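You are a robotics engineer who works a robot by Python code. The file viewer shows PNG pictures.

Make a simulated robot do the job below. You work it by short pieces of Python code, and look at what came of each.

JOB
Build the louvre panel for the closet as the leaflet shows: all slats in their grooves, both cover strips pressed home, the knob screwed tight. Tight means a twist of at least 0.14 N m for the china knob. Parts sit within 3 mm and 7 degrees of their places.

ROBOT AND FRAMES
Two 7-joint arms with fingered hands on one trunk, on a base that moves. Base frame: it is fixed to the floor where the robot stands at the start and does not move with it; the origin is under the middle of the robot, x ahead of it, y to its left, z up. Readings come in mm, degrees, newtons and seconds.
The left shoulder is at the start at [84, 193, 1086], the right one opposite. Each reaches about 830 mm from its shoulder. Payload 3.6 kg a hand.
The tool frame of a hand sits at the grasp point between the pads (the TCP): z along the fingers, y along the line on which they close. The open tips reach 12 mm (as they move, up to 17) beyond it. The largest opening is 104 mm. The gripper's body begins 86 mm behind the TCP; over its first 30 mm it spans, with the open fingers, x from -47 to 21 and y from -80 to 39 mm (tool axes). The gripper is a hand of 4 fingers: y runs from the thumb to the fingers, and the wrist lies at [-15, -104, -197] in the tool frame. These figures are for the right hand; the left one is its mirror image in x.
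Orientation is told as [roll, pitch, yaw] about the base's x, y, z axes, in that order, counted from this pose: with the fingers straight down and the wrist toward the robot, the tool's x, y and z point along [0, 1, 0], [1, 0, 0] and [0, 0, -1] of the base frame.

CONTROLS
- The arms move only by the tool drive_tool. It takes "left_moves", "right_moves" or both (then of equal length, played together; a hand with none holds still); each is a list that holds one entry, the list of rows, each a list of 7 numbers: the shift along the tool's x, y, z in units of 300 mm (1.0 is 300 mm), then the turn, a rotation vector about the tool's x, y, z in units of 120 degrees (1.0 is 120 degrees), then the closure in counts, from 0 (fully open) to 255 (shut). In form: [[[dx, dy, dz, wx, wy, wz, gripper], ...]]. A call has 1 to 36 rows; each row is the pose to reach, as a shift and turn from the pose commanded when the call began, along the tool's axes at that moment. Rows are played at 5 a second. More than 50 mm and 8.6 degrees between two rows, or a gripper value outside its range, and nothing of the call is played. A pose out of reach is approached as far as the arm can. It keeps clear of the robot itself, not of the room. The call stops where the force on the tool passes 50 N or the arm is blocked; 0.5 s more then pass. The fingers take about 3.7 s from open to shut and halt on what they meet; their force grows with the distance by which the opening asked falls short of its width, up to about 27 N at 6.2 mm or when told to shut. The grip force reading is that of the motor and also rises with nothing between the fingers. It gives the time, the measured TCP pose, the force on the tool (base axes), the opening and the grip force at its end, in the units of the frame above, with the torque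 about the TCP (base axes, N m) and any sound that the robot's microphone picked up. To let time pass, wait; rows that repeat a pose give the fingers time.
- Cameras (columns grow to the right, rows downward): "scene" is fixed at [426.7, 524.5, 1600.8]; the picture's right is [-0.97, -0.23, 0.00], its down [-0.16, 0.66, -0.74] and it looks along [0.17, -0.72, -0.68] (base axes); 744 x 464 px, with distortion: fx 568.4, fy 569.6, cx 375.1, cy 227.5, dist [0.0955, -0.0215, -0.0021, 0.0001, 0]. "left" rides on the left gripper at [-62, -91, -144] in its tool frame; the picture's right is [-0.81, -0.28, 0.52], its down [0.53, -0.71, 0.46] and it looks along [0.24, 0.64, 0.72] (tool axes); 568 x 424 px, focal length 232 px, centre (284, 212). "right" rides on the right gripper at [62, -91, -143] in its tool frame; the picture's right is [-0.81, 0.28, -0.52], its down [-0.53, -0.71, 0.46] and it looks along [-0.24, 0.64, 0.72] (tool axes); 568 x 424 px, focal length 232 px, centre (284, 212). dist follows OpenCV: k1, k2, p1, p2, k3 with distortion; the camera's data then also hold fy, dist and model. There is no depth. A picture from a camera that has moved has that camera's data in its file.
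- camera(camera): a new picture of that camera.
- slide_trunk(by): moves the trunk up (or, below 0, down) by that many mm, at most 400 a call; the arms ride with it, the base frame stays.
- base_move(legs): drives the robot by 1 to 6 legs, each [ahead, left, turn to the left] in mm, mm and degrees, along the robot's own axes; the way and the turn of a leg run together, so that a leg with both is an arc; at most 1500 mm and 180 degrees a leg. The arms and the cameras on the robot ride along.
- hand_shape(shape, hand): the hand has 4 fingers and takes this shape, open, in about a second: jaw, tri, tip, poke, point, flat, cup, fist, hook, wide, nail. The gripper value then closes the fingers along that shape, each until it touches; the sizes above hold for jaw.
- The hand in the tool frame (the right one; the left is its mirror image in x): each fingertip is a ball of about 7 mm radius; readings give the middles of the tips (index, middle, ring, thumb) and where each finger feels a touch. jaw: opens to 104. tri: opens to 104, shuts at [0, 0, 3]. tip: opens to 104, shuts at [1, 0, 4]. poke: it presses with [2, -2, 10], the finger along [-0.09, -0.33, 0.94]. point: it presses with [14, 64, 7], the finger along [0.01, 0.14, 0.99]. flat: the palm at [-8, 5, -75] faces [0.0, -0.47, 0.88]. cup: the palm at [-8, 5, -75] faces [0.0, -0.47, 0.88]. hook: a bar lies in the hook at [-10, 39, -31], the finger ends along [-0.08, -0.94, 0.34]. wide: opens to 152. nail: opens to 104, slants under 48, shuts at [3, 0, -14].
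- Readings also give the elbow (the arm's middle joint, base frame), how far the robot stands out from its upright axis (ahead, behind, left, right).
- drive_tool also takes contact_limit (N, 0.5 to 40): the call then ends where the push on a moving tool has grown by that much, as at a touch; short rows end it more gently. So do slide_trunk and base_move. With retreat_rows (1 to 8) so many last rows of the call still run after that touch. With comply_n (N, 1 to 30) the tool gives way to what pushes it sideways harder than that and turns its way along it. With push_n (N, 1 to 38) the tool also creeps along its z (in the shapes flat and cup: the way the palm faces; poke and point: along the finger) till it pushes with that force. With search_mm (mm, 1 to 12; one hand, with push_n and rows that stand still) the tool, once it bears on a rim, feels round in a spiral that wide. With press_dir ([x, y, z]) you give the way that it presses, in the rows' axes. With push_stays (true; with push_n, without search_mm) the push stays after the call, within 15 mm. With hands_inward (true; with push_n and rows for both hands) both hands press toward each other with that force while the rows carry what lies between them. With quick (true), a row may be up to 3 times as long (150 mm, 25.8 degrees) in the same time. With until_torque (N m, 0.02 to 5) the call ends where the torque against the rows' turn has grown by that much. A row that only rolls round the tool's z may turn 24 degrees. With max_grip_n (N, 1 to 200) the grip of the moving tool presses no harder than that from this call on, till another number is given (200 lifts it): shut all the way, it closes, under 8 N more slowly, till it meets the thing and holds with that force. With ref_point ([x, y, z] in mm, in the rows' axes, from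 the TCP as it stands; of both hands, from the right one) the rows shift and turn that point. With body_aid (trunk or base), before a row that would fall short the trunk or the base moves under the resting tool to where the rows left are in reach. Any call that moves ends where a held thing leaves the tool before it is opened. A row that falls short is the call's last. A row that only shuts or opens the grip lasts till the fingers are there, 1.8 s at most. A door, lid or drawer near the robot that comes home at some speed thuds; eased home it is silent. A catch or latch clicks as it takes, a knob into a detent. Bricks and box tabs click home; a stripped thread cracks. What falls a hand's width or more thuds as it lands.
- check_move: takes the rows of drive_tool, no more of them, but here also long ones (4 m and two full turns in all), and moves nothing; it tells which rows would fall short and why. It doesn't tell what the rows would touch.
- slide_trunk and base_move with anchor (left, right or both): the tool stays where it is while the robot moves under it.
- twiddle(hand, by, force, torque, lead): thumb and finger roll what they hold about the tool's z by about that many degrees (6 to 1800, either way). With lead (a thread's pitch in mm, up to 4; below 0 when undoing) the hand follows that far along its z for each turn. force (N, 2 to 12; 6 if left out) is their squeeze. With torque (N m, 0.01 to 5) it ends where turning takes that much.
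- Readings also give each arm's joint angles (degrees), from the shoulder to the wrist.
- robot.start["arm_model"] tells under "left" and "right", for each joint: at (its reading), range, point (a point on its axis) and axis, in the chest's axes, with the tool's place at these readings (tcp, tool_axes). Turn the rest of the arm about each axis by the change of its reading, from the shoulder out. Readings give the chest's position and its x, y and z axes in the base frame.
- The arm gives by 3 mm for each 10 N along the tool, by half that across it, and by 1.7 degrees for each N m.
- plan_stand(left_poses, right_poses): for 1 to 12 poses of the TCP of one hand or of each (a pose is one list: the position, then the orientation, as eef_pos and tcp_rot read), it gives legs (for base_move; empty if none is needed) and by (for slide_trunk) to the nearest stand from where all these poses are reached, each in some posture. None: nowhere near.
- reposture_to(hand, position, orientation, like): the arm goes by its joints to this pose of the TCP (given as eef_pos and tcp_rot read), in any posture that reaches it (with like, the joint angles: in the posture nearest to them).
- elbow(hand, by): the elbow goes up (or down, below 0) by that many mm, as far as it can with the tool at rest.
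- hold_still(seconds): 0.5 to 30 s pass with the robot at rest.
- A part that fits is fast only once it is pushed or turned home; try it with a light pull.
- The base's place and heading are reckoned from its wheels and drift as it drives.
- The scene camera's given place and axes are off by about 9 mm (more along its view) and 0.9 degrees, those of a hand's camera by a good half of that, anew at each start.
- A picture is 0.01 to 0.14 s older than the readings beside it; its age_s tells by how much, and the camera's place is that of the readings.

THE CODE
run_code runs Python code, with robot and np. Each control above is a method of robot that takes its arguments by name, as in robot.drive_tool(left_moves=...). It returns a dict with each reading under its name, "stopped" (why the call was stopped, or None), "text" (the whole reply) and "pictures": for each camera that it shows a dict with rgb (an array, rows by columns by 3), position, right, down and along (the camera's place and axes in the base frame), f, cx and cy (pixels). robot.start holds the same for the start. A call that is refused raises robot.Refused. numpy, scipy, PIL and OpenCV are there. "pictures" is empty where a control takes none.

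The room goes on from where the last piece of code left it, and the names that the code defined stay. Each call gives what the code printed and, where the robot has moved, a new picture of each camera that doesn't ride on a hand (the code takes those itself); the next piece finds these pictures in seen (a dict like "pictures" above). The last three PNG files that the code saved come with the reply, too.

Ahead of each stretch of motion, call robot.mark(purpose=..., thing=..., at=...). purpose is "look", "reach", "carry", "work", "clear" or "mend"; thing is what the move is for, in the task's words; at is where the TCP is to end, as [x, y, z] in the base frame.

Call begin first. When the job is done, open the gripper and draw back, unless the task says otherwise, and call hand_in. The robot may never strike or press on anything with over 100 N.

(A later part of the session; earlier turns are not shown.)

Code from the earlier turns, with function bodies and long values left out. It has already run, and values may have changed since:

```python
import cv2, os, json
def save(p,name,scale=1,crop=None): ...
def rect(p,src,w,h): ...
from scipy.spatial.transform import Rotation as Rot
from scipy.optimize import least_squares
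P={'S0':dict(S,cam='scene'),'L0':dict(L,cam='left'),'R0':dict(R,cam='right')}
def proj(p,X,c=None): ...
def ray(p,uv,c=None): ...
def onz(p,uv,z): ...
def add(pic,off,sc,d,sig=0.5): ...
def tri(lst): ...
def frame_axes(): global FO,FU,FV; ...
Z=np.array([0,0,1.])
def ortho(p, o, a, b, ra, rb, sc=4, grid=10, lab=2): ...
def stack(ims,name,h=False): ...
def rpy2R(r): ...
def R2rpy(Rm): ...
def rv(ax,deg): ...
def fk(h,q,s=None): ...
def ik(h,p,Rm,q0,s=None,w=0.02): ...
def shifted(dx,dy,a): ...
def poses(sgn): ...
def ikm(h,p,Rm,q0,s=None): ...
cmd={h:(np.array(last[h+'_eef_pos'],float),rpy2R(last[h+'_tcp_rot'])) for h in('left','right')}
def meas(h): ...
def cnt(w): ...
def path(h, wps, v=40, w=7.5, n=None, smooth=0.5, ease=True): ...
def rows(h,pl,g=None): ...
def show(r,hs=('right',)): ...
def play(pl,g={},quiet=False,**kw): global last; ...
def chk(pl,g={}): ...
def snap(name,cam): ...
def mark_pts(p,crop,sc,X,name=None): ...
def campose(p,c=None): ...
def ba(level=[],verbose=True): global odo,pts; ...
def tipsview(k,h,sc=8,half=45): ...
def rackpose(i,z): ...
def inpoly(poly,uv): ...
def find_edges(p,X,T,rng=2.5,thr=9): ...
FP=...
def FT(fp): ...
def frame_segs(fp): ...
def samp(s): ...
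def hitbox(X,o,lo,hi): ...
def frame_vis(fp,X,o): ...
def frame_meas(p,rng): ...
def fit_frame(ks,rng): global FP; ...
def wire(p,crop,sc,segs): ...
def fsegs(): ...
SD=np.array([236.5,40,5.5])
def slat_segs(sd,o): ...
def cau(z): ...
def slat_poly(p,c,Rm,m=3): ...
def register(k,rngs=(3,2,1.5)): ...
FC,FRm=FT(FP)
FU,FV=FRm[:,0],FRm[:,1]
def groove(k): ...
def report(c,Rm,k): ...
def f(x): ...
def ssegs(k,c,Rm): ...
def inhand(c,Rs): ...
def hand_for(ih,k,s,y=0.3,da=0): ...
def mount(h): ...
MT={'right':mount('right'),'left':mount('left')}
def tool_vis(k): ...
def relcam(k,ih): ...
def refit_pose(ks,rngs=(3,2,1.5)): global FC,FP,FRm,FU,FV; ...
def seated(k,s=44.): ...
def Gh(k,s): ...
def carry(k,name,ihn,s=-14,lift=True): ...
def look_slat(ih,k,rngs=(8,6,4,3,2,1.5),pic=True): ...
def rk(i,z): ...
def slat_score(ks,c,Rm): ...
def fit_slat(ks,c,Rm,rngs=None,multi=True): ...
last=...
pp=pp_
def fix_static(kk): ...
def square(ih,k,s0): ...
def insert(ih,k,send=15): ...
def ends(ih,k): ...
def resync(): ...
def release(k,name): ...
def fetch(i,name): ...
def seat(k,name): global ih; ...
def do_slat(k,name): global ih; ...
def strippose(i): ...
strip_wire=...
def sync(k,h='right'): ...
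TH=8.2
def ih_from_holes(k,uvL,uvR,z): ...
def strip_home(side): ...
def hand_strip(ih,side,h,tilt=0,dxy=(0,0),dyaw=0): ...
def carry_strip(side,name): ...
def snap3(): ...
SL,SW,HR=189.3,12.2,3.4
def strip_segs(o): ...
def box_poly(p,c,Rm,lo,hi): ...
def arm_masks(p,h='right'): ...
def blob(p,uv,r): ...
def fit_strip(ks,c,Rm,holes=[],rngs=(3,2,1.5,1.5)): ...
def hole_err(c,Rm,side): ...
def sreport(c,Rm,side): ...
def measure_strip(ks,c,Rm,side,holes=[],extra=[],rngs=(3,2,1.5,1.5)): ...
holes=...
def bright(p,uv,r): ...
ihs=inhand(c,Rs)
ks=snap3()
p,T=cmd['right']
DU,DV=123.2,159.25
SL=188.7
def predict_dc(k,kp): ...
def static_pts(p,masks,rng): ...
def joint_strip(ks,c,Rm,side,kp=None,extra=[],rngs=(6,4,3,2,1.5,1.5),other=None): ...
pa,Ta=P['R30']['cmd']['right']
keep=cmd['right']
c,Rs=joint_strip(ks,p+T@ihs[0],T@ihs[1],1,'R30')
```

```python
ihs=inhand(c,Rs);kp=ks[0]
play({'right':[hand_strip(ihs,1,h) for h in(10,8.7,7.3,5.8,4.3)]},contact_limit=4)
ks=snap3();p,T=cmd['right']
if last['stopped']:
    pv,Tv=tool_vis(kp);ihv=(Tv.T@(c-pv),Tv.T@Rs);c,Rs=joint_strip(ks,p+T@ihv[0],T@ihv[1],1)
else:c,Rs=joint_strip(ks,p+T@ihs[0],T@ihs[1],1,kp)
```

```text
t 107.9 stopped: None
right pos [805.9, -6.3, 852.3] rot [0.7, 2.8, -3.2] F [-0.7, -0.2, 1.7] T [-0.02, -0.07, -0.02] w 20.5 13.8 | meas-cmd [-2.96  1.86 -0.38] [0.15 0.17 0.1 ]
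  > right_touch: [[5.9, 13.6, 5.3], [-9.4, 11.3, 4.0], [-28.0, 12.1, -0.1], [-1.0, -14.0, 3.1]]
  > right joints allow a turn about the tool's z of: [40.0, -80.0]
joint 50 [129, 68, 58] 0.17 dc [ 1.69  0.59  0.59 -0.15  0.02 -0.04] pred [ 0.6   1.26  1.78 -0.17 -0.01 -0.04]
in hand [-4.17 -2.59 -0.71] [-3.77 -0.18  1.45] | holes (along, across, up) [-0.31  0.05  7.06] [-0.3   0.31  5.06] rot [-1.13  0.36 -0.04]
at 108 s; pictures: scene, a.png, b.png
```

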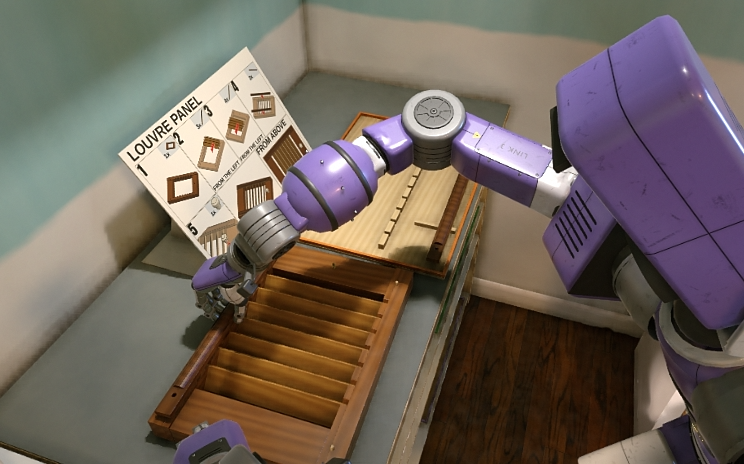

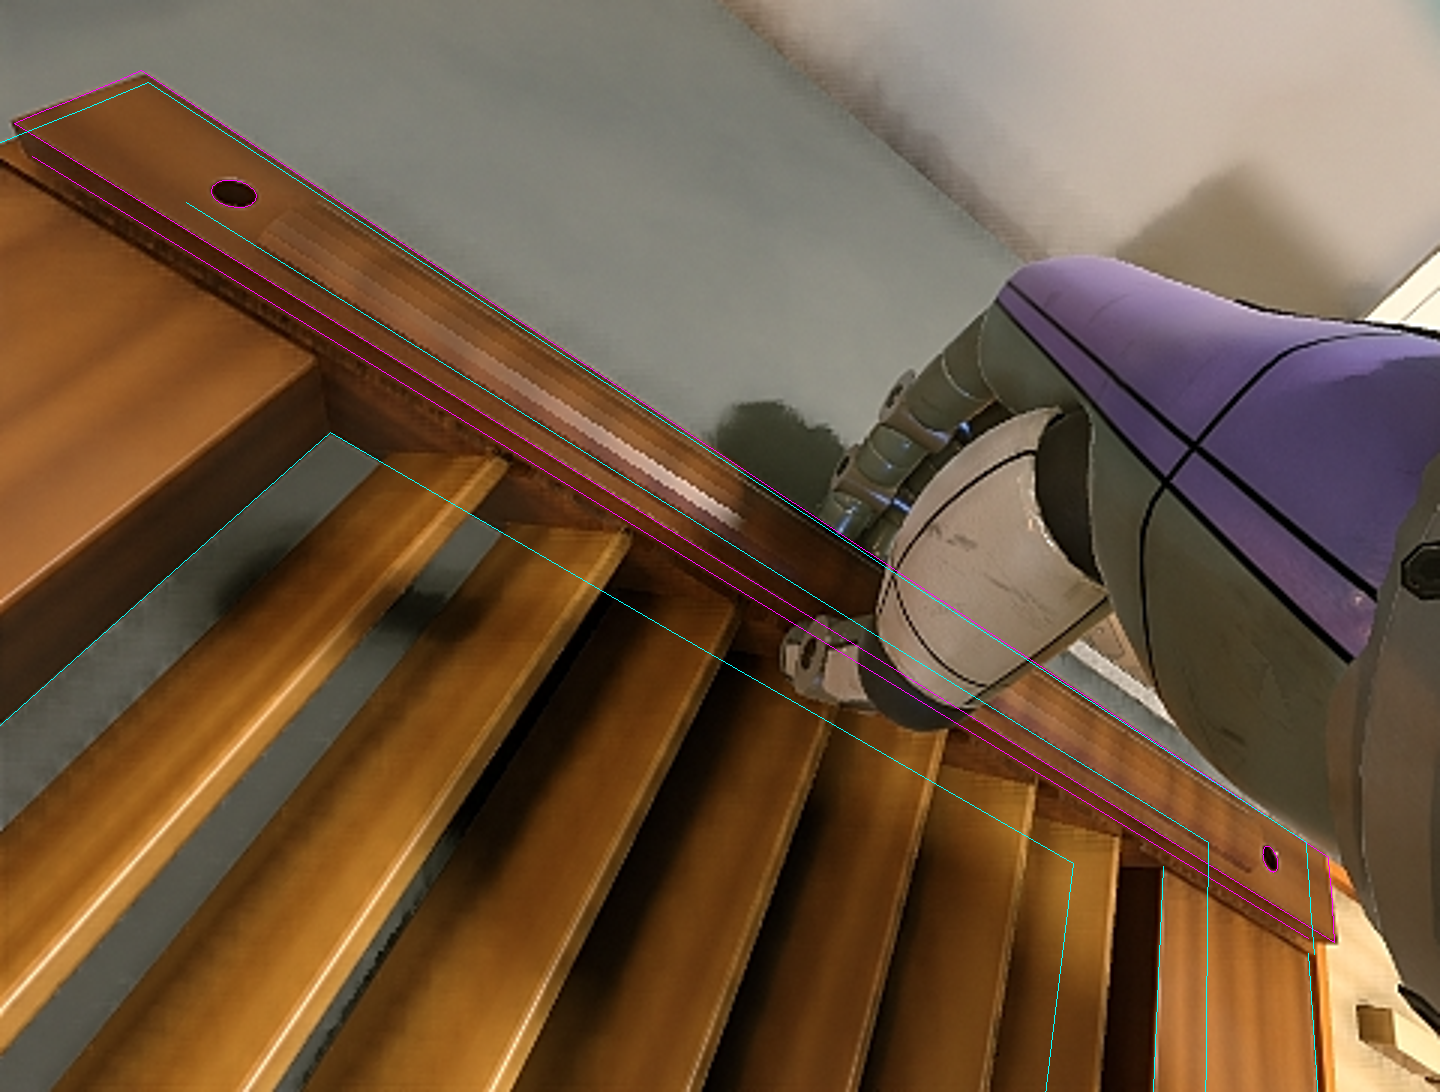

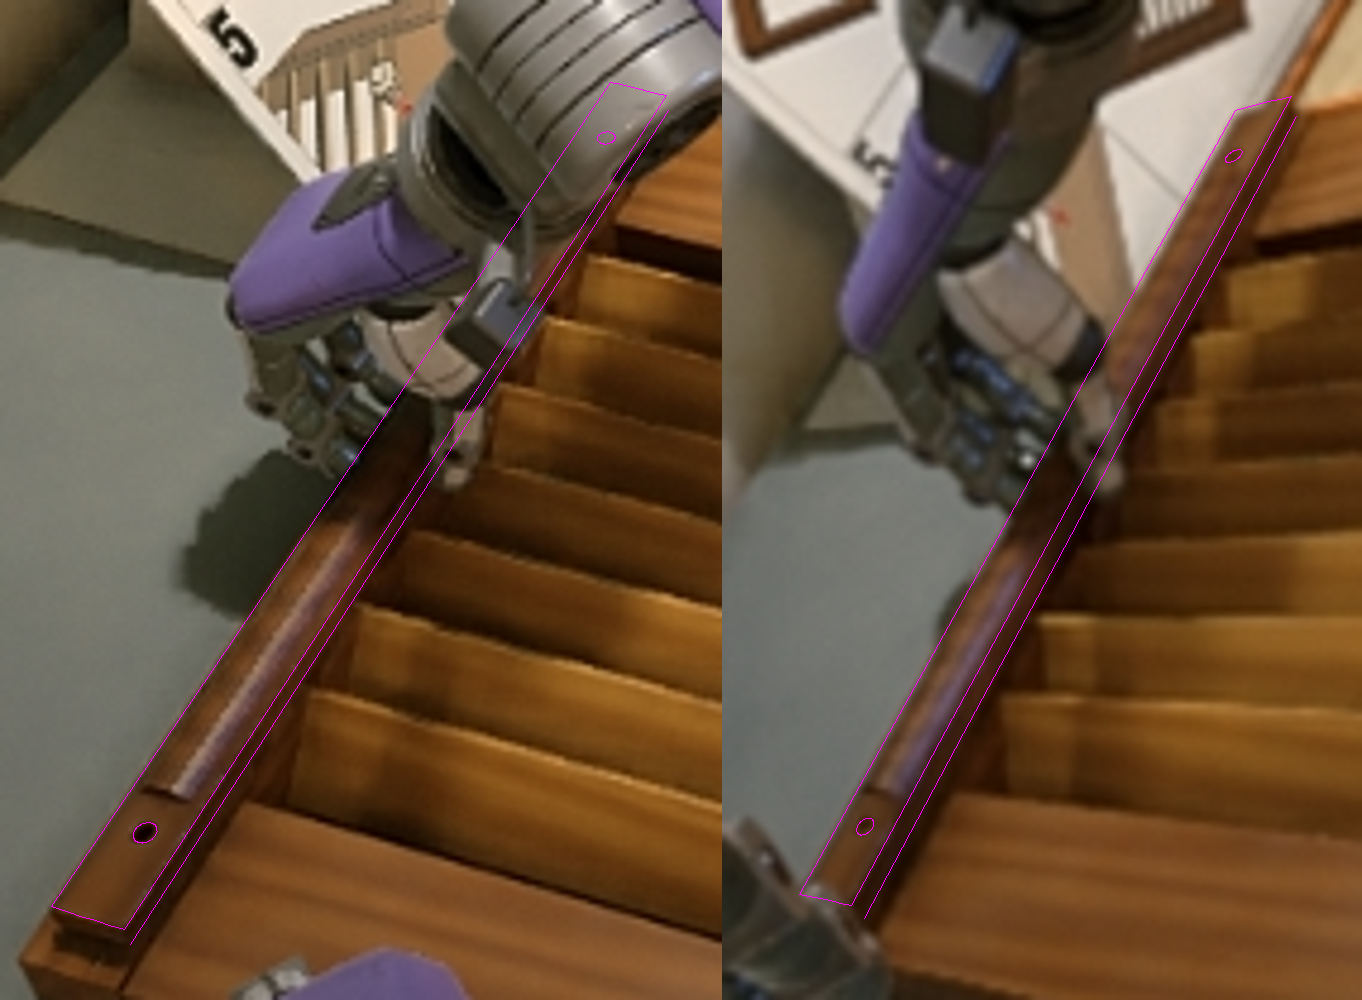

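```python
kp=ks[0];cprev=(c,Rs)
robot.mark(purpose='work',thing='first cover strip',at=hand_strip(ihs,1,3)[0].tolist())
play({'right':[hand_strip(ihs,1,h) for h in(2.6,1.0,-0.6,-2.0)]},contact_limit=11)
ks=snap3();c,Rs=joint_strip(ks,cprev[0]-[0,0,1.5],cprev[1],1)
```

```text
t 108.9 stopped: None
right pos [808.1, -7.1, 852.1] rot [0.7, 2.1, -3.3] F [-1.5, -2.5, 10.7] T [0.01, -0.2, -0.06] w 20.8 14.5 | meas-cmd [-0.76  1.06  5.72] [ 0.11 -0.53  0.  ]
  > right_touch: [[8.6, 14.6, 8.7], [-10.5, 12.0, 6.8], [-27.2, 11.1, -0.2], [0.0, -13.1, 3.4]]
  > right joints allow a turn about the tool's z of: [40.0, -80.0]
joint 48 [122, 64, 52] 0.17 dc [ 2.09  2.03  1.61 -0.07  0.11  0.04] pred [0. 0. 0. 0. 0. 0.]
in hand [-3.56 -2.66 -6.74] [-6.27 -0.92  1.46] | holes (along, across, up) [0.15 0.66 4.83] [0.15 0.8  6.77] rot [-3.64 -0.35 -0.04]
at 109 s; pictures: scene, a.png, b.png
```

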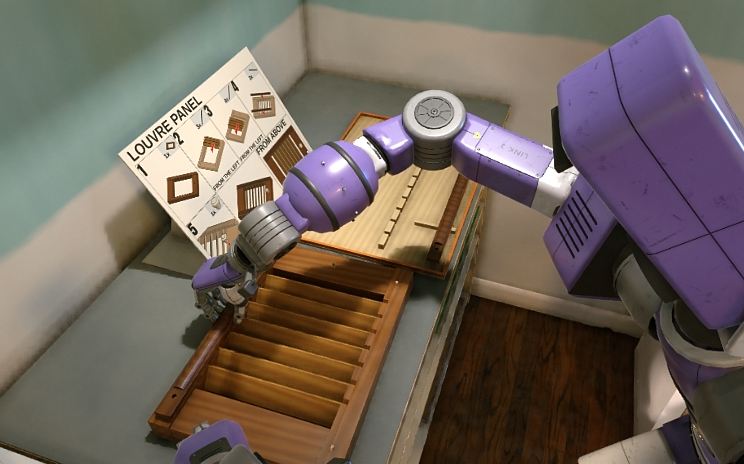

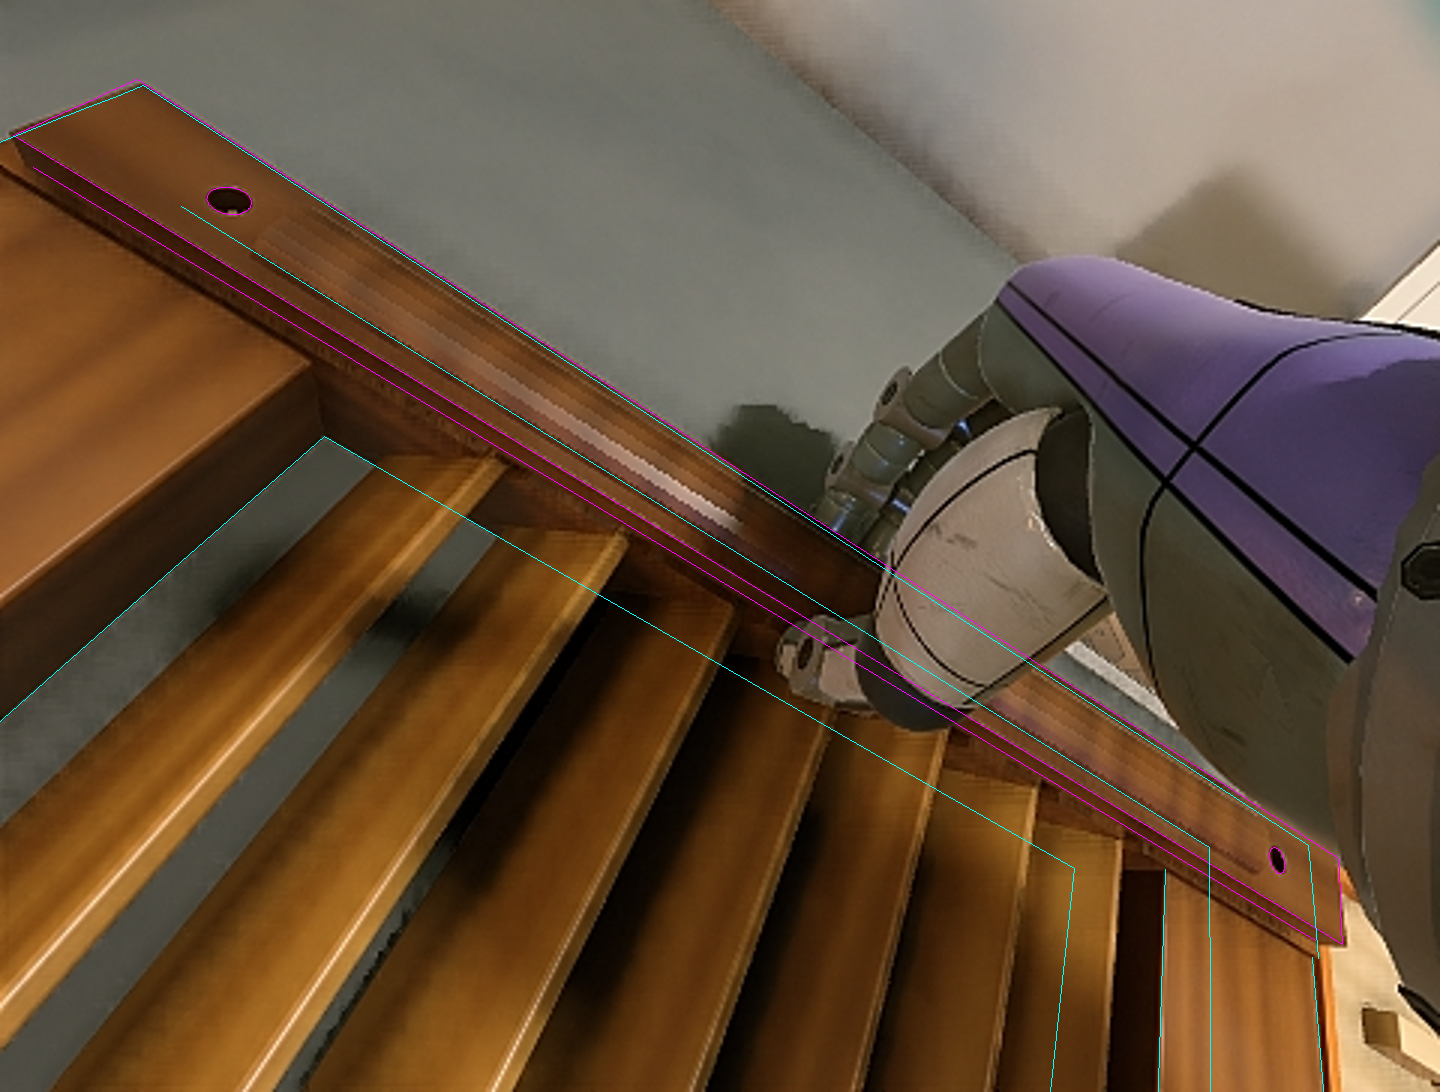

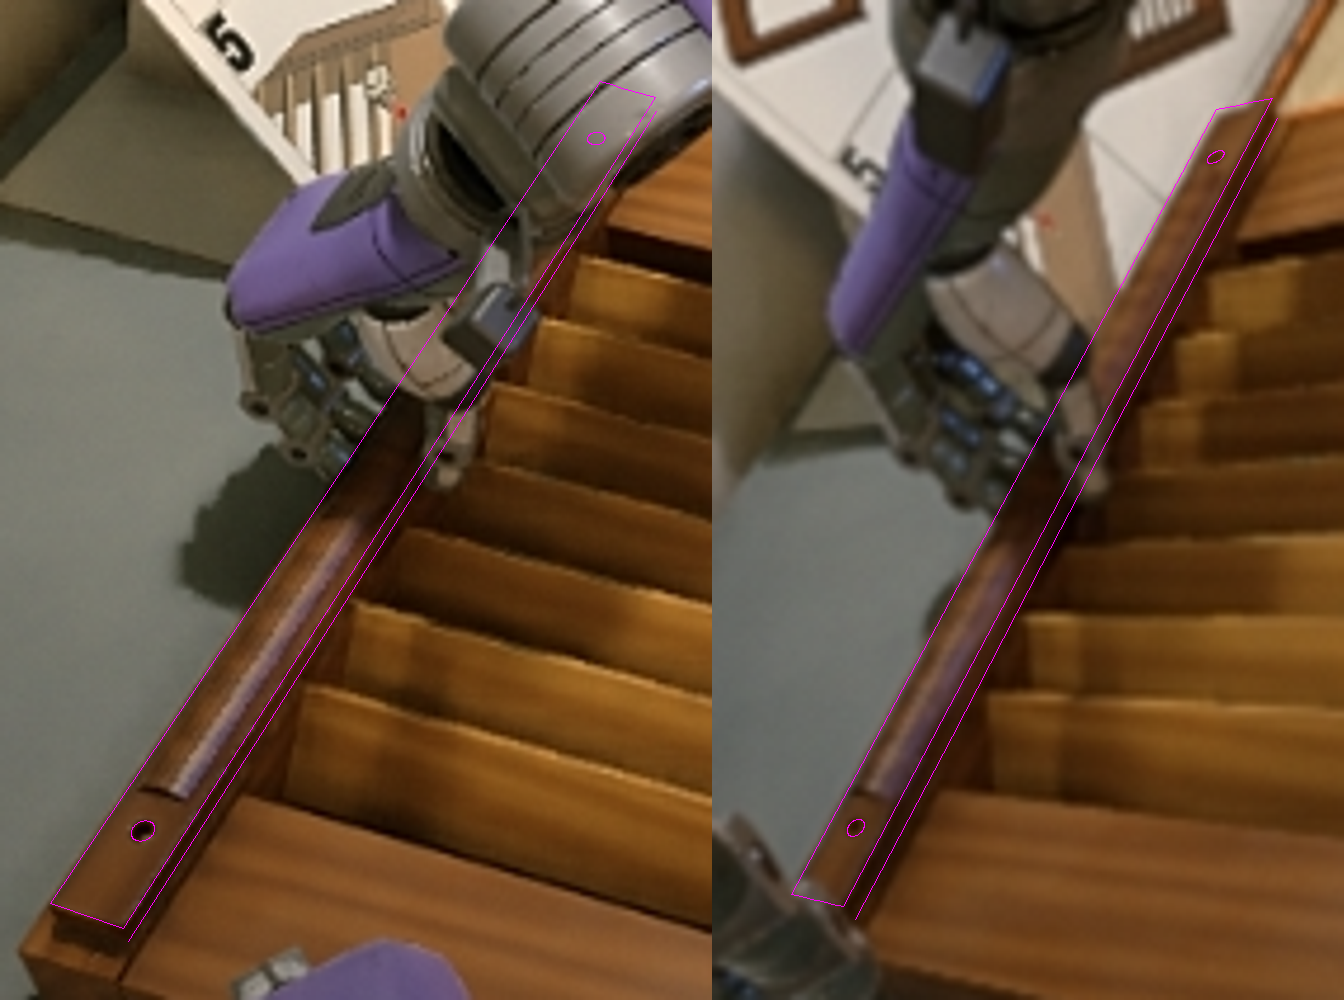

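```python
ims=[];ims2=[]
g,G=strip_home(1)
for i in(31,32,33):
    for kk,sc,half,lst in(('R%d'%i,9,27,ims),('L%d'%i,13.5,18,ims2)):
        u,v=proj(P[kk],g+G@[-DV-5,0,0]).astype(int)
        q=dict(P[kk]);q['rgb']=np.clip((P[kk]['rgb']/255.)**.6*255,0,255).astype(np.uint8)
        lst.append(wire(q,(u-half,v-half,u+half,v+half),sc,[(a,b,(255,0,255)) for a,b,_ in strip_wire(g+5*Z,G)]+[(g+G@[-SL,-SW,TH-5],g+G@[0,-SW,TH-5],(0,255,0))]+fsegs()[51:60]))
    uv=blob(P['R%d'%i],proj(P['R%d'%i],g+G@[-DV,0,-6]),6)
    print(i,[G.T@(onz(P['R%d'%i],uv,g[2]+h)-g)+[DV,0,0] for h in(4,6,8,11)])
stack(ims,'a.png',True);stack(ims2,'b.png',True)
```

```text
31 [array([-11.15,   2.19,  -4.  ]), array([-8.16,  1.06, -6.  ]), array([-5.17, -0.06, -8.  ]), array([ -0.69,  -1.75, -11.  ])]
32 [array([-1.74,  0.77, -4.  ]), array([ 1.2 , -0.37, -6.  ]), array([ 4.15, -1.51, -8.  ]), array([  8.57,  -3.21, -11.  ])]
33 [array([-4.01,  2.06, -4.  ]), array([-1.02,  0.88, -6.  ]), array([ 1.97, -0.3 , -8.  ]), array([  6.47,  -2.07, -11.  ])]
at 109 s; pictures: a.png, b.png
```

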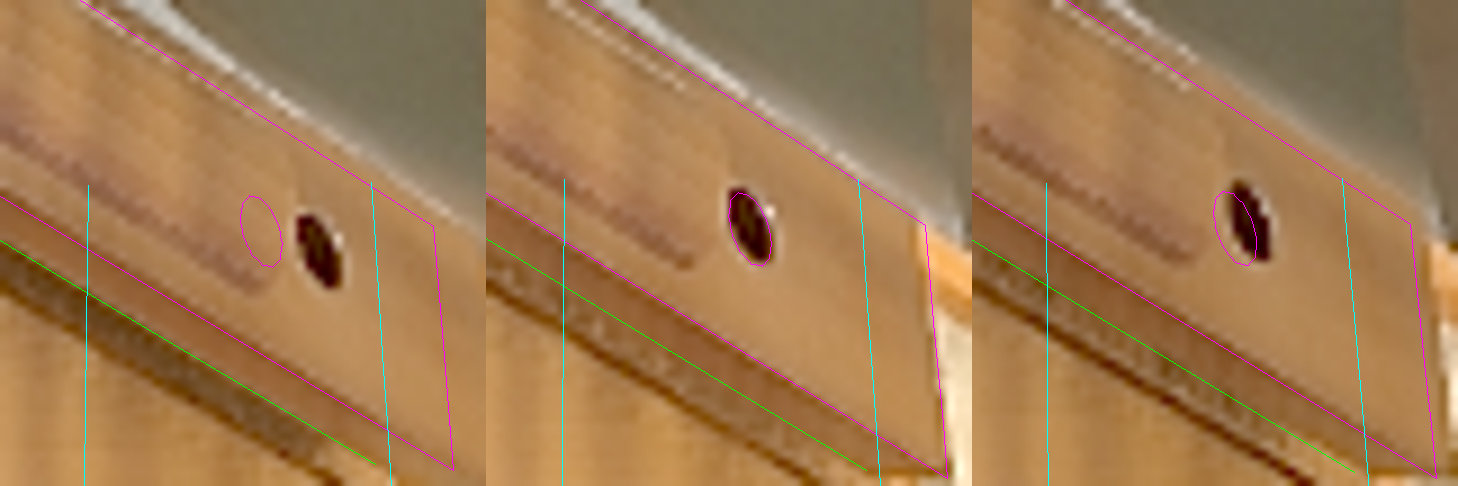

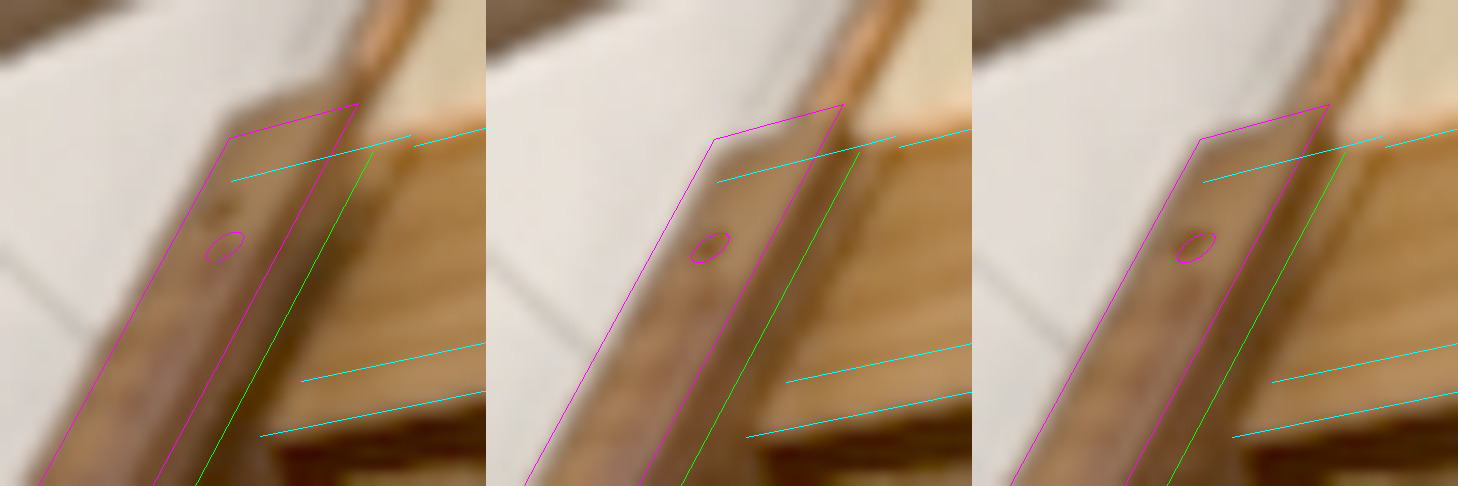

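```python
def press_pose(h,side,gap,yaw=0,lean=4,cy=1.0):
    g,G=strip_home(side);e=1 if h=='left' else -1
    T=rpy2R([0,-lean,FP[3]+yaw]);q=g+G[:,0]*e*(DV+3)+gap*Z
    return q-T@[2*e,cy,3.5]+7*Z,T
print(press_pose('left',1,0)[1][:,2])
for lean in(4,8,12,16):
  for yaw in(0,):
    ps=[press_pose('left',1,gp,yaw,lean) for gp in(25,0,-15)]
    q,e,m=ikm('left',*ps[1],np.array(last['left_joint angles']),last);print(lean,yaw,q.round(),round(e,1),robot.check_move(left_moves=rows('left',ps))['text'].split('\n')[0])
print(robot.check_move(right_moves=rows('right',[press_pose('right',1,gp) for gp in(25,0,-15)]))['text'])
for yaw in(0,20):print(robot.check_move(right_moves=rows('right',[press_pose('left',1,gp,yaw) for gp in(25,0,-15)]))['text'])
for h,q0 in(('right',[-20,70,55,135,64,-74,41]),('left',[111,34,-80,108,66,-62,25])):
  for yaw in(0,15):
    q,e,m=ikm(h,*press_pose(h,-1,0,yaw),np.array(q0),last);print(h,yaw,q.round(),round(e,1))
```

```text
[ 0.07 -0.01 -1.  ]
4 0 [118. -22. -86.  11.  74. -43.  13.] 14.1 left hand would fall short: row 1, 2, 3 (row 1: the arm is stretched; short by 24.0 mm and 3.0 degrees; the last pose is in reach with the trunk moved by -150.0 mm; with body_aid the robot looks for a place from which the rows are in reach)
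8 0 [118. -22. -88.  12.  75. -40.  15.] 5.5 left hand would fall short: row 1, 2, 3 (row 1: the arm is stretched; short by 7.0 mm and 1.0 degrees; the last pose is in reach with the trunk moved by -50.0 mm; with body_aid the robot looks for a place from which the rows are in reach)
12 0 [117. -16. -88.  25.  65. -39.  25.] 0.2 every row is in reach
16 0 [115. -10. -88.  36.  53. -38.  37.] 0.0 every row is in reach
every row is in reach
right fingertips at the last pose, as now bent (base frame): [[807.0, -164.0, 839.0], [806.0, -181.0, 839.0], [804.0, -199.0, 844.0], [771.0, -168.0, 837.0]]
right hand would fall short: row 1, 2, 3 (row 1: joint 2 at its end (1 is at the shoulder); short by 60.0 mm and 3.0 degrees; another posture of the arm reaches the last pose; with body_aid the robot looks for a place from which the rows are in reach)
right fingertips at the last pose, as now bent (base frame): [[833.0, 156.0, 838.0], [832.0, 139.0, 838.0], [831.0, 121.0, 843.0], [797.0, 152.0, 837.0]]
right hand would fall short: row 1, 2, 3 (row 1: joint 2 at its end (1 is at the shoulder); short by 31.0 mm and 4.0 degrees; another posture of the arm reaches the last pose; with body_aid the robot looks for a place from which the rows are in reach)
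right fingertips at the last pose, as now bent (base frame): [[831.0, 161.0, 838.0], [836.0, 145.0, 838.0], [840.0, 127.0, 843.0], [799.0, 145.0, 837.0]]
right 0 [-19.  75.  49. 144.  47. -79.  69.] 16.0
right 15 [-16.  65.  49. 144.  51. -71.  45.] 6.2
left 0 [118.  24. -92. 114.  46. -73.  71.] 0.0
left 15 [125.  18. -99. 112.  47. -80.  91.] 0.0
at 109 s; pictures: scene
```

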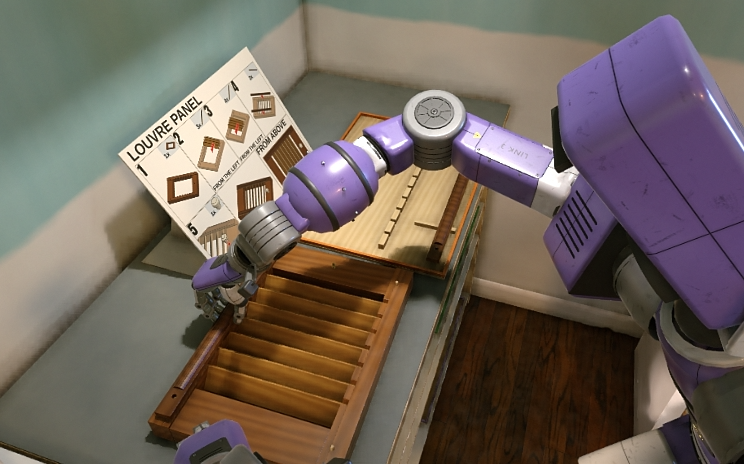

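```python
def poke_pose(side,gap,yaw=0):
    g,G=strip_home(side);f=np.array([.09,-.33,.94]);f/=np.linalg.norm(f)
    ax=np.cross(f,Z);T=rpy2R([0,0,FP[3]+yaw])@rv(ax,np.degrees(np.arcsin(np.linalg.norm(ax))))
    return g+G[:,0]*(DV+7)+gap*Z-T@[-2,-2,10],T
pk=poke_pose(1,20);print(pk[0],R2rpy(pk[1]),pk[1]@[.09,-.33,.94])
p,T=cmd['right']
robot.mark(purpose='clear',thing='first cover strip',at=(p+[0,0,36]).tolist())
play({'right':[(p+[0,0,z],T) for z in(3,6,8,12,22,36)]},{'right':cnt(33)})
ks=snap3();c,Rs=joint_strip(ks,strip_home(1)[0]+5*Z,strip_home(1)[1],1)
```

```text
[818.95 156.87 877.29] [ -5.47 -19.26  -3.9 ] [-0.  0. -1.]
t 110.5 stopped: None
right pos [807.1, -6.6, 882.9] rot [0.5, 2.8, -3.2] F [-0.1, -0.5, 0.8] T [0.0, 0.0, 0.0] w 34.9 0.0 | meas-cmd [-1.76  1.56  0.52] [-0.05  0.18  0.11]
  > right joints allow a turn about the tool's z of: [40.0, -80.0]
joint 53 [133, 58, 105] 0.19 dc [ 1.15  2.25  1.4  -0.17  0.12 -0.05] pred [0. 0. 0. 0. 0. 0.]
in hand [-4.13 -1.76 33.25] [-6.09 -0.56  1.57] | holes (along, across, up) [-0.   -0.02  1.84] [-0.   -0.43  1.77] rot [-3.46  0.01  0.07]
at 111 s; pictures: scene, a.png, b.png
```

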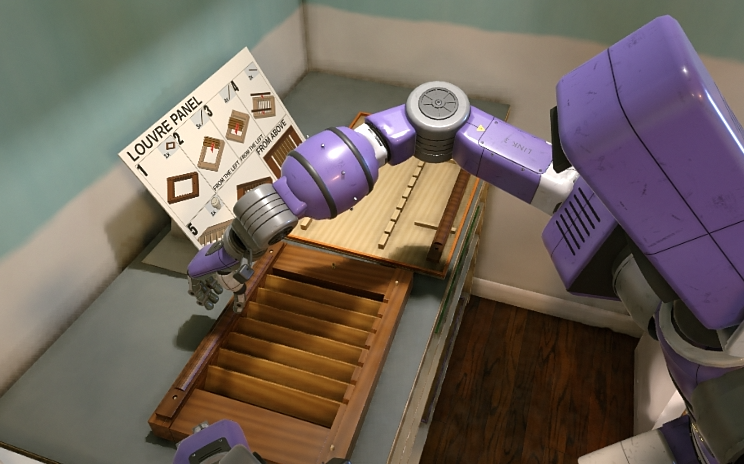

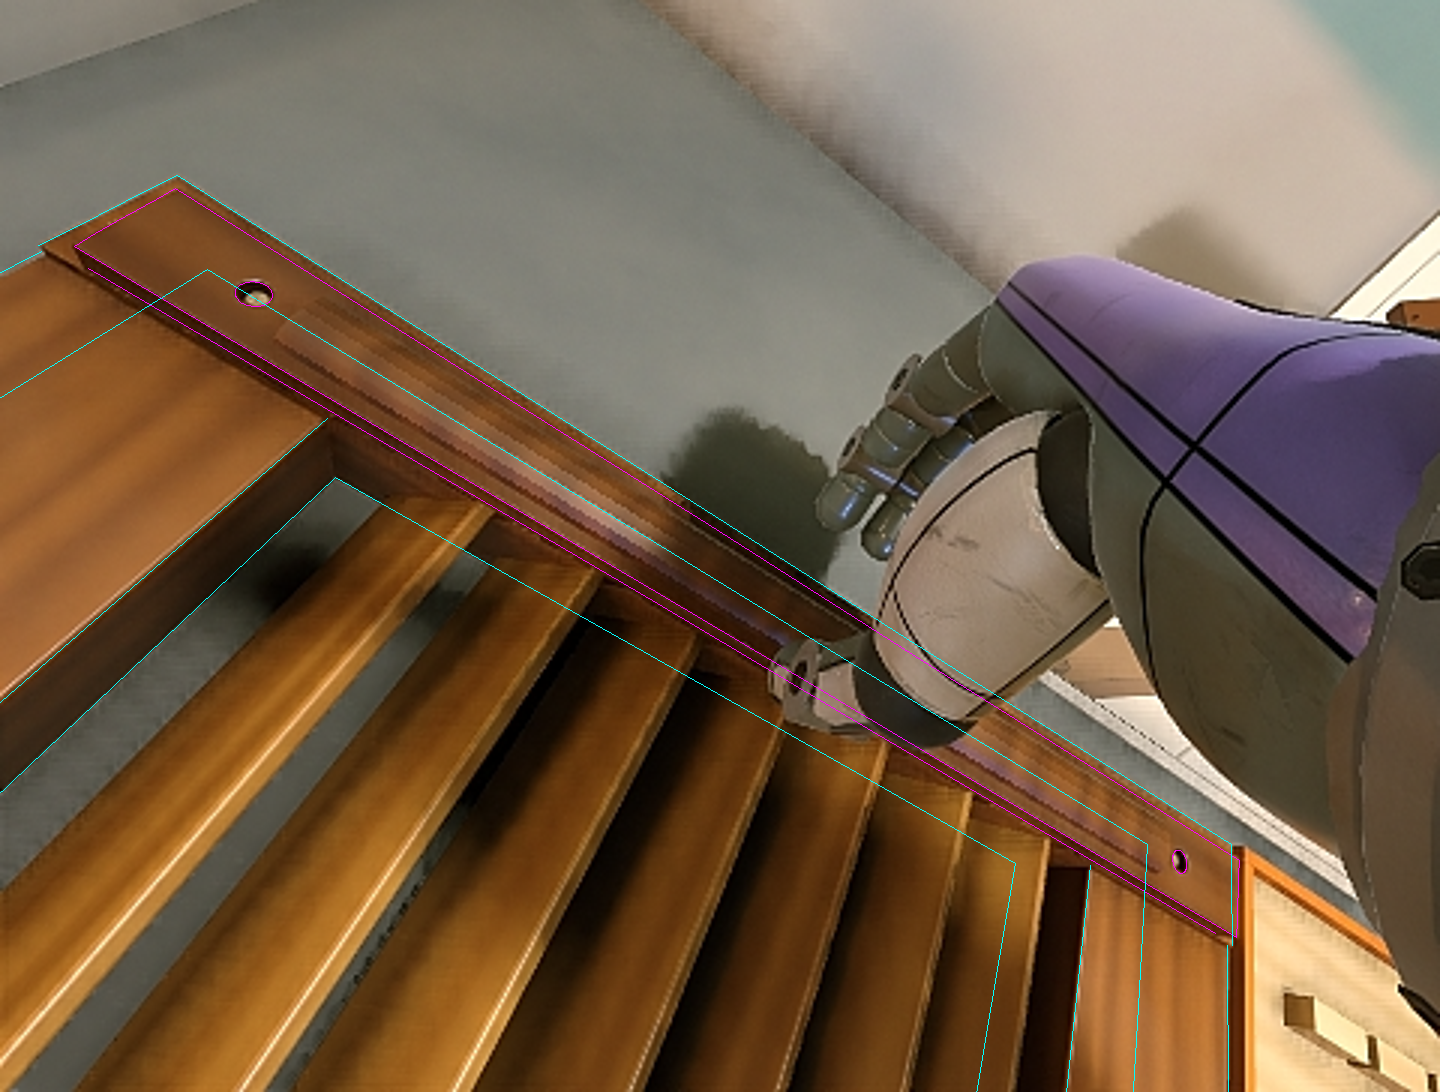

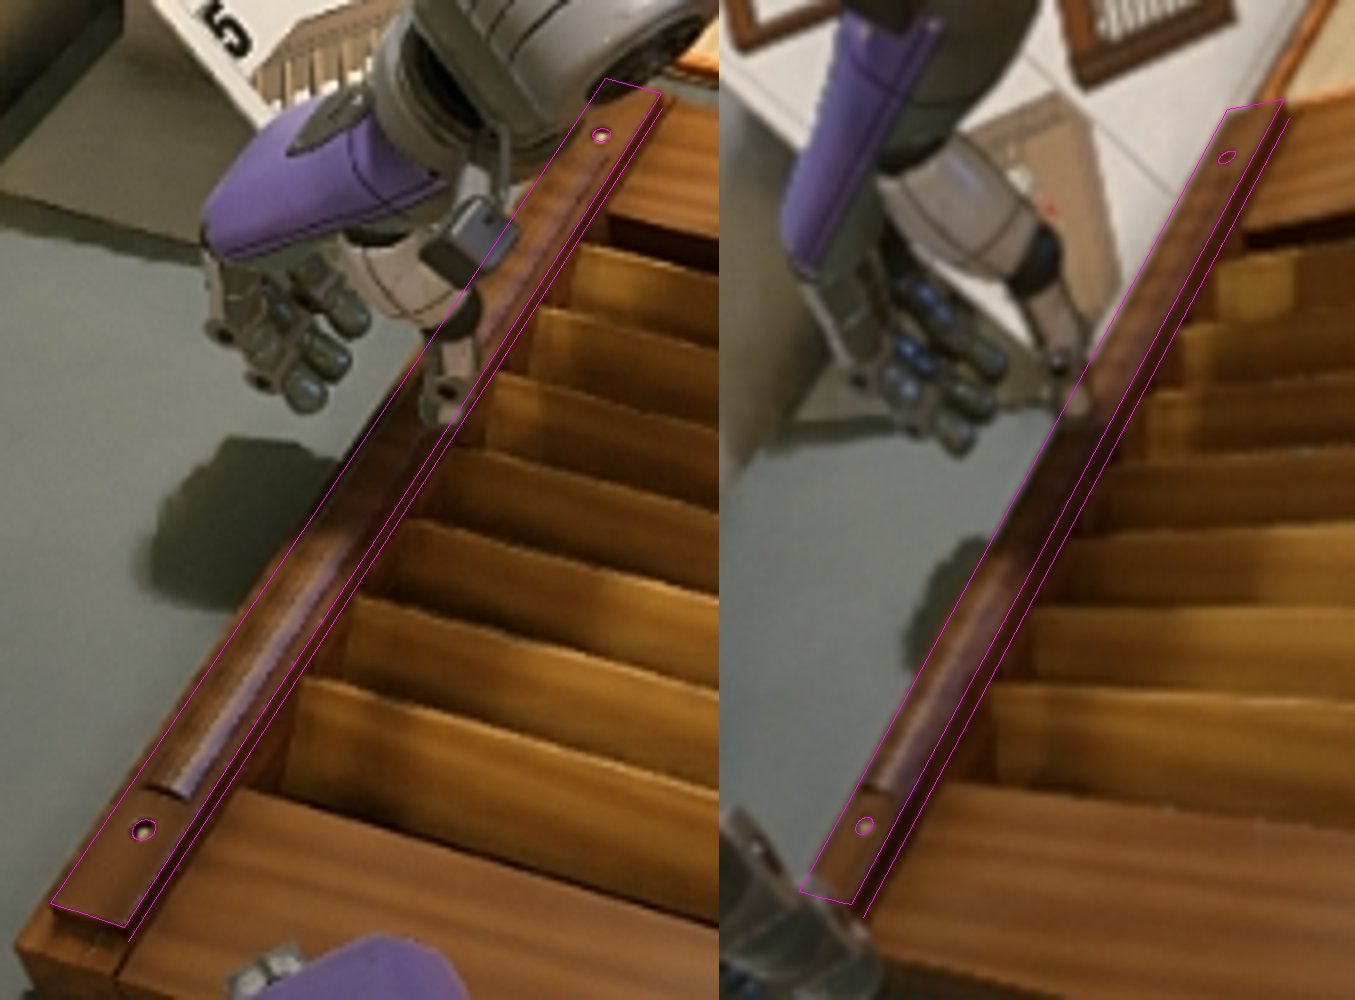

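```python
sync(ks[0]);pre1=ks
tl=poke_pose(1,5);tr=press_pose('right',1,5,0,2)
robot.mark(purpose='reach',thing='first cover strip',at=tl[0].tolist())
last=robot.hand_shape(shape='poke',hand='left');print(last['left_fingertips'])
plL=path('left',[(tl[0]+[0,0,35],tl[1],42),(*tl,14)],smooth=.4)
plR=path('right',[(tr[0]+[0,0,24],tr[1],27),(*tr,10)],n=len(plL),smooth=.4)
g={'left':0,'right':255}
t=robot.check_move(left_moves=rows('left',plL),right_moves=rows('right',plR))['text'];print(t)
if t.startswith('every'):
    play({'left':plL,'right':plR},g);print(last['right_fingertips'])
    ks=snap3()
    stack([wire(P[ks[0]],(150,100,420,400),2.7,strip_wire(c,Rs)),wire(P[ks[2]],(150,100,420,400),2.7,strip_wire(c,Rs))],'a.png',True);save(P[ks[1]],'b.png',4,(120,180,380,464))
```

```text
[[-2.1, 3.5, 3.6], [9.4, -2.5, -41.8], [25.6, -6.7, -52.0], [-10.2, 1.3, -38.7]]
every row is in reach
left fingertips at the last pose, as now bent (base frame): [[822.0, 154.0, 860.0], [803.0, 171.0, 900.0], [798.0, 188.0, 907.0], [806.0, 151.0, 900.0]]
right fingertips at the last pose, as now bent (base frame): [[816.0, -166.0, 859.0], [813.0, -182.0, 859.0], [813.0, -199.0, 862.0], [767.0, -168.0, 858.0]]
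t 114.6 stopped: None
left pos [818.3, 157.2, 862.7] rot [-5.6, -19.3, -4.2] F [0.0, 0.0, -1.0] T [0.02, -0.02, -0.01] w 0.2 0.0 | meas-cmd [-0.65  0.33  0.41] [-0.13 -0.03 -0.34]
right pos [790.8, -169.6, 861.3] rot [-0.2, -1.9, -4.8] F [0.1, -0.5, -0.3] T [-0.03, -0.01, 0.0] w 0.0 8.9 | meas-cmd [-0.67  1.81 -1.58] [-0.19  0.12  0.02]
  > left joints allow a turn about the tool's z of: [10.0, -40.0]
  > right joints allow a turn about the tool's z of: [100.0, -90.0]
[[5.6, 5.0, 3.8], [-11.1, 1.9, 4.4], [-27.3, 4.7, 0.4], [0.4, -6.9, 2.8]]
at 115 s; pictures: scene, a.png, b.png
```

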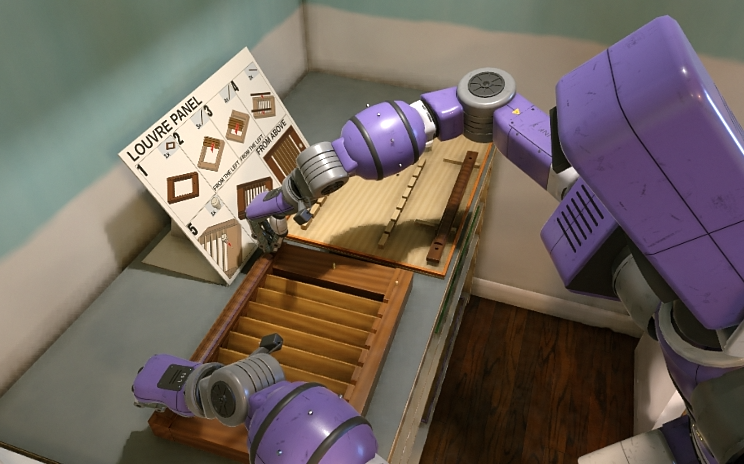

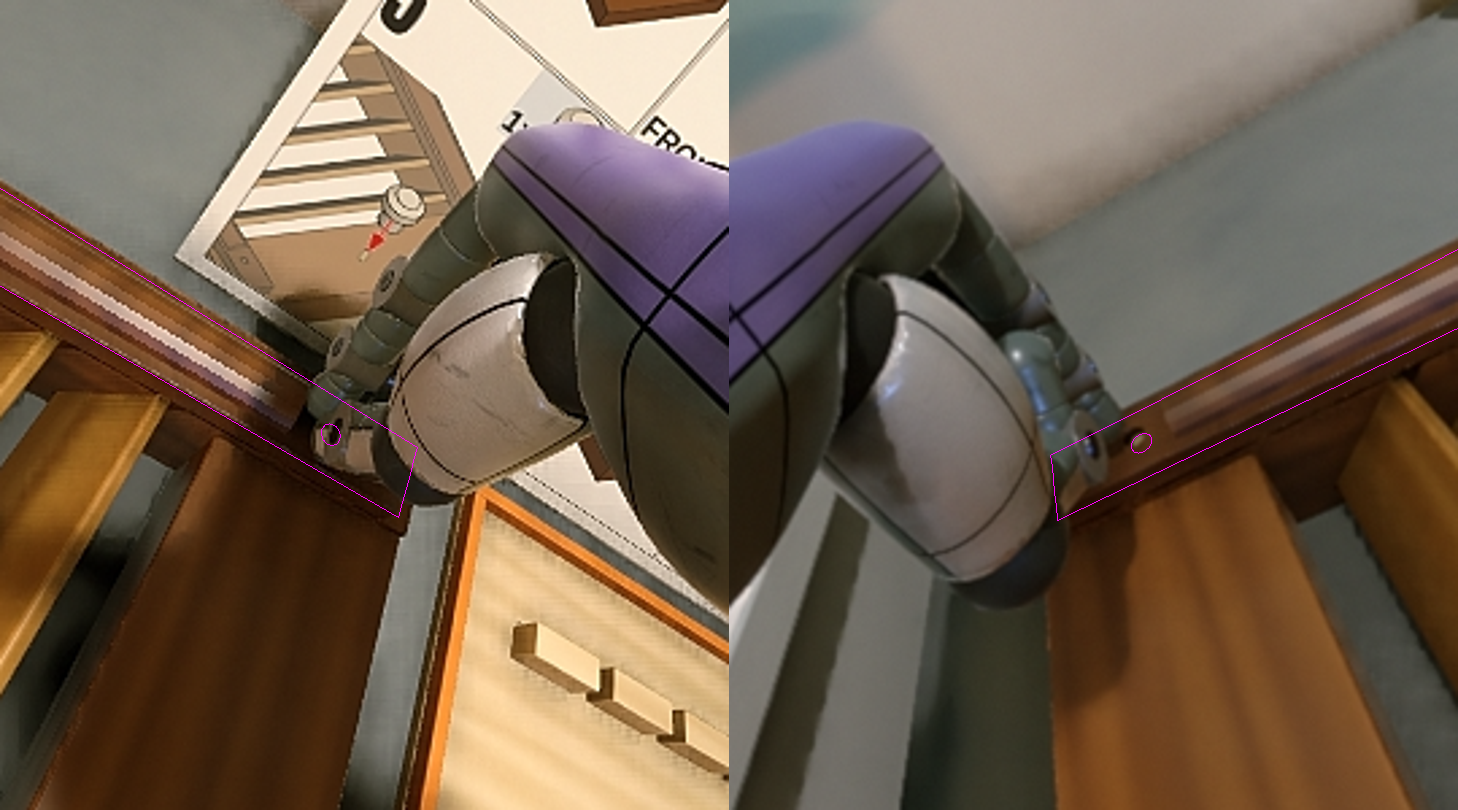

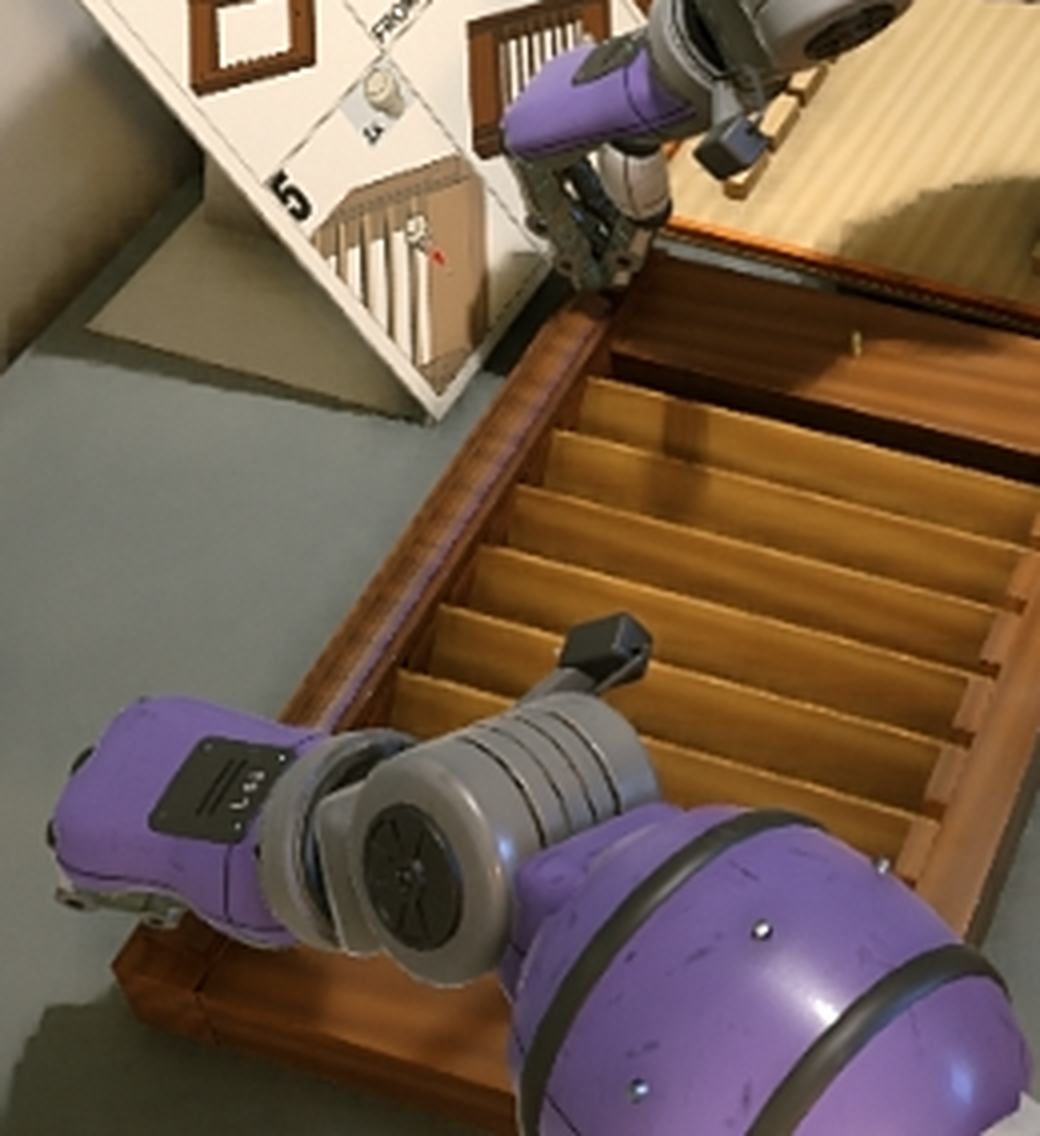

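```python
robot.mark(purpose='work',thing='first cover strip',at=press_pose('right',1,0,0,2)[0].tolist())
keep=dict(cmd)
play({'left':[cmd['left']]*10,'right':[cmd['right']]*10},push_n=25);print(last['left_fingertips'],last['right_fingertips'])
ks=snap3()
stack([wire(P[ks[0]],(150,130,400,380),2.9,[]),wire(P[ks[2]],(200,130,450,380),2.9,[])],'a.png',True)
```

```text
t 116.8 stopped: None
left pos [817.5, 155.9, 856.4] rot [-5.9, -20.7, -4.5] F [0.0, 0.6, 23.3] T [-0.05, -0.1, 0.0] w 0.2 0.1 | meas-cmd [0. 0. 0.] [0. 0. 0.]
right pos [792.7, -169.1, 860.2] rot [0.4, -2.9, -4.8] F [-2.5, -2.7, 25.2] T [0.12, 0.06, 0.01] w 0.0 14.0 | meas-cmd [0. 0. 0.] [0. 0. 0.]
  > left_mean force: [-0.97, 1.34, 17.42]
  > left_touch: [[0.7, 3.1, 9.1], -, -, -]
  > right_mean force: [-2.39, -2.07, 19.83]
  > right_touch: [[6.7, 3.2, 8.4], -, -, [-0.2, -3.4, 6.5]]
  > left joints allow a turn about the tool's z of: [10.0, -40.0]
  > right joints allow a turn about the tool's z of: [100.0, -90.0]
  > heard: snap
[[-1.6, 0.1, 3.4], [8.7, -4.4, -47.1], [25.4, -7.0, -54.8], [-6.2, -2.8, -41.6]] [[4.9, 2.9, 3.3], [-9.6, 1.7, 2.9], [-27.3, 4.7, 0.4], [-2.2, -4.3, 1.7]]
at 117 s; pictures: scene, a.png
```

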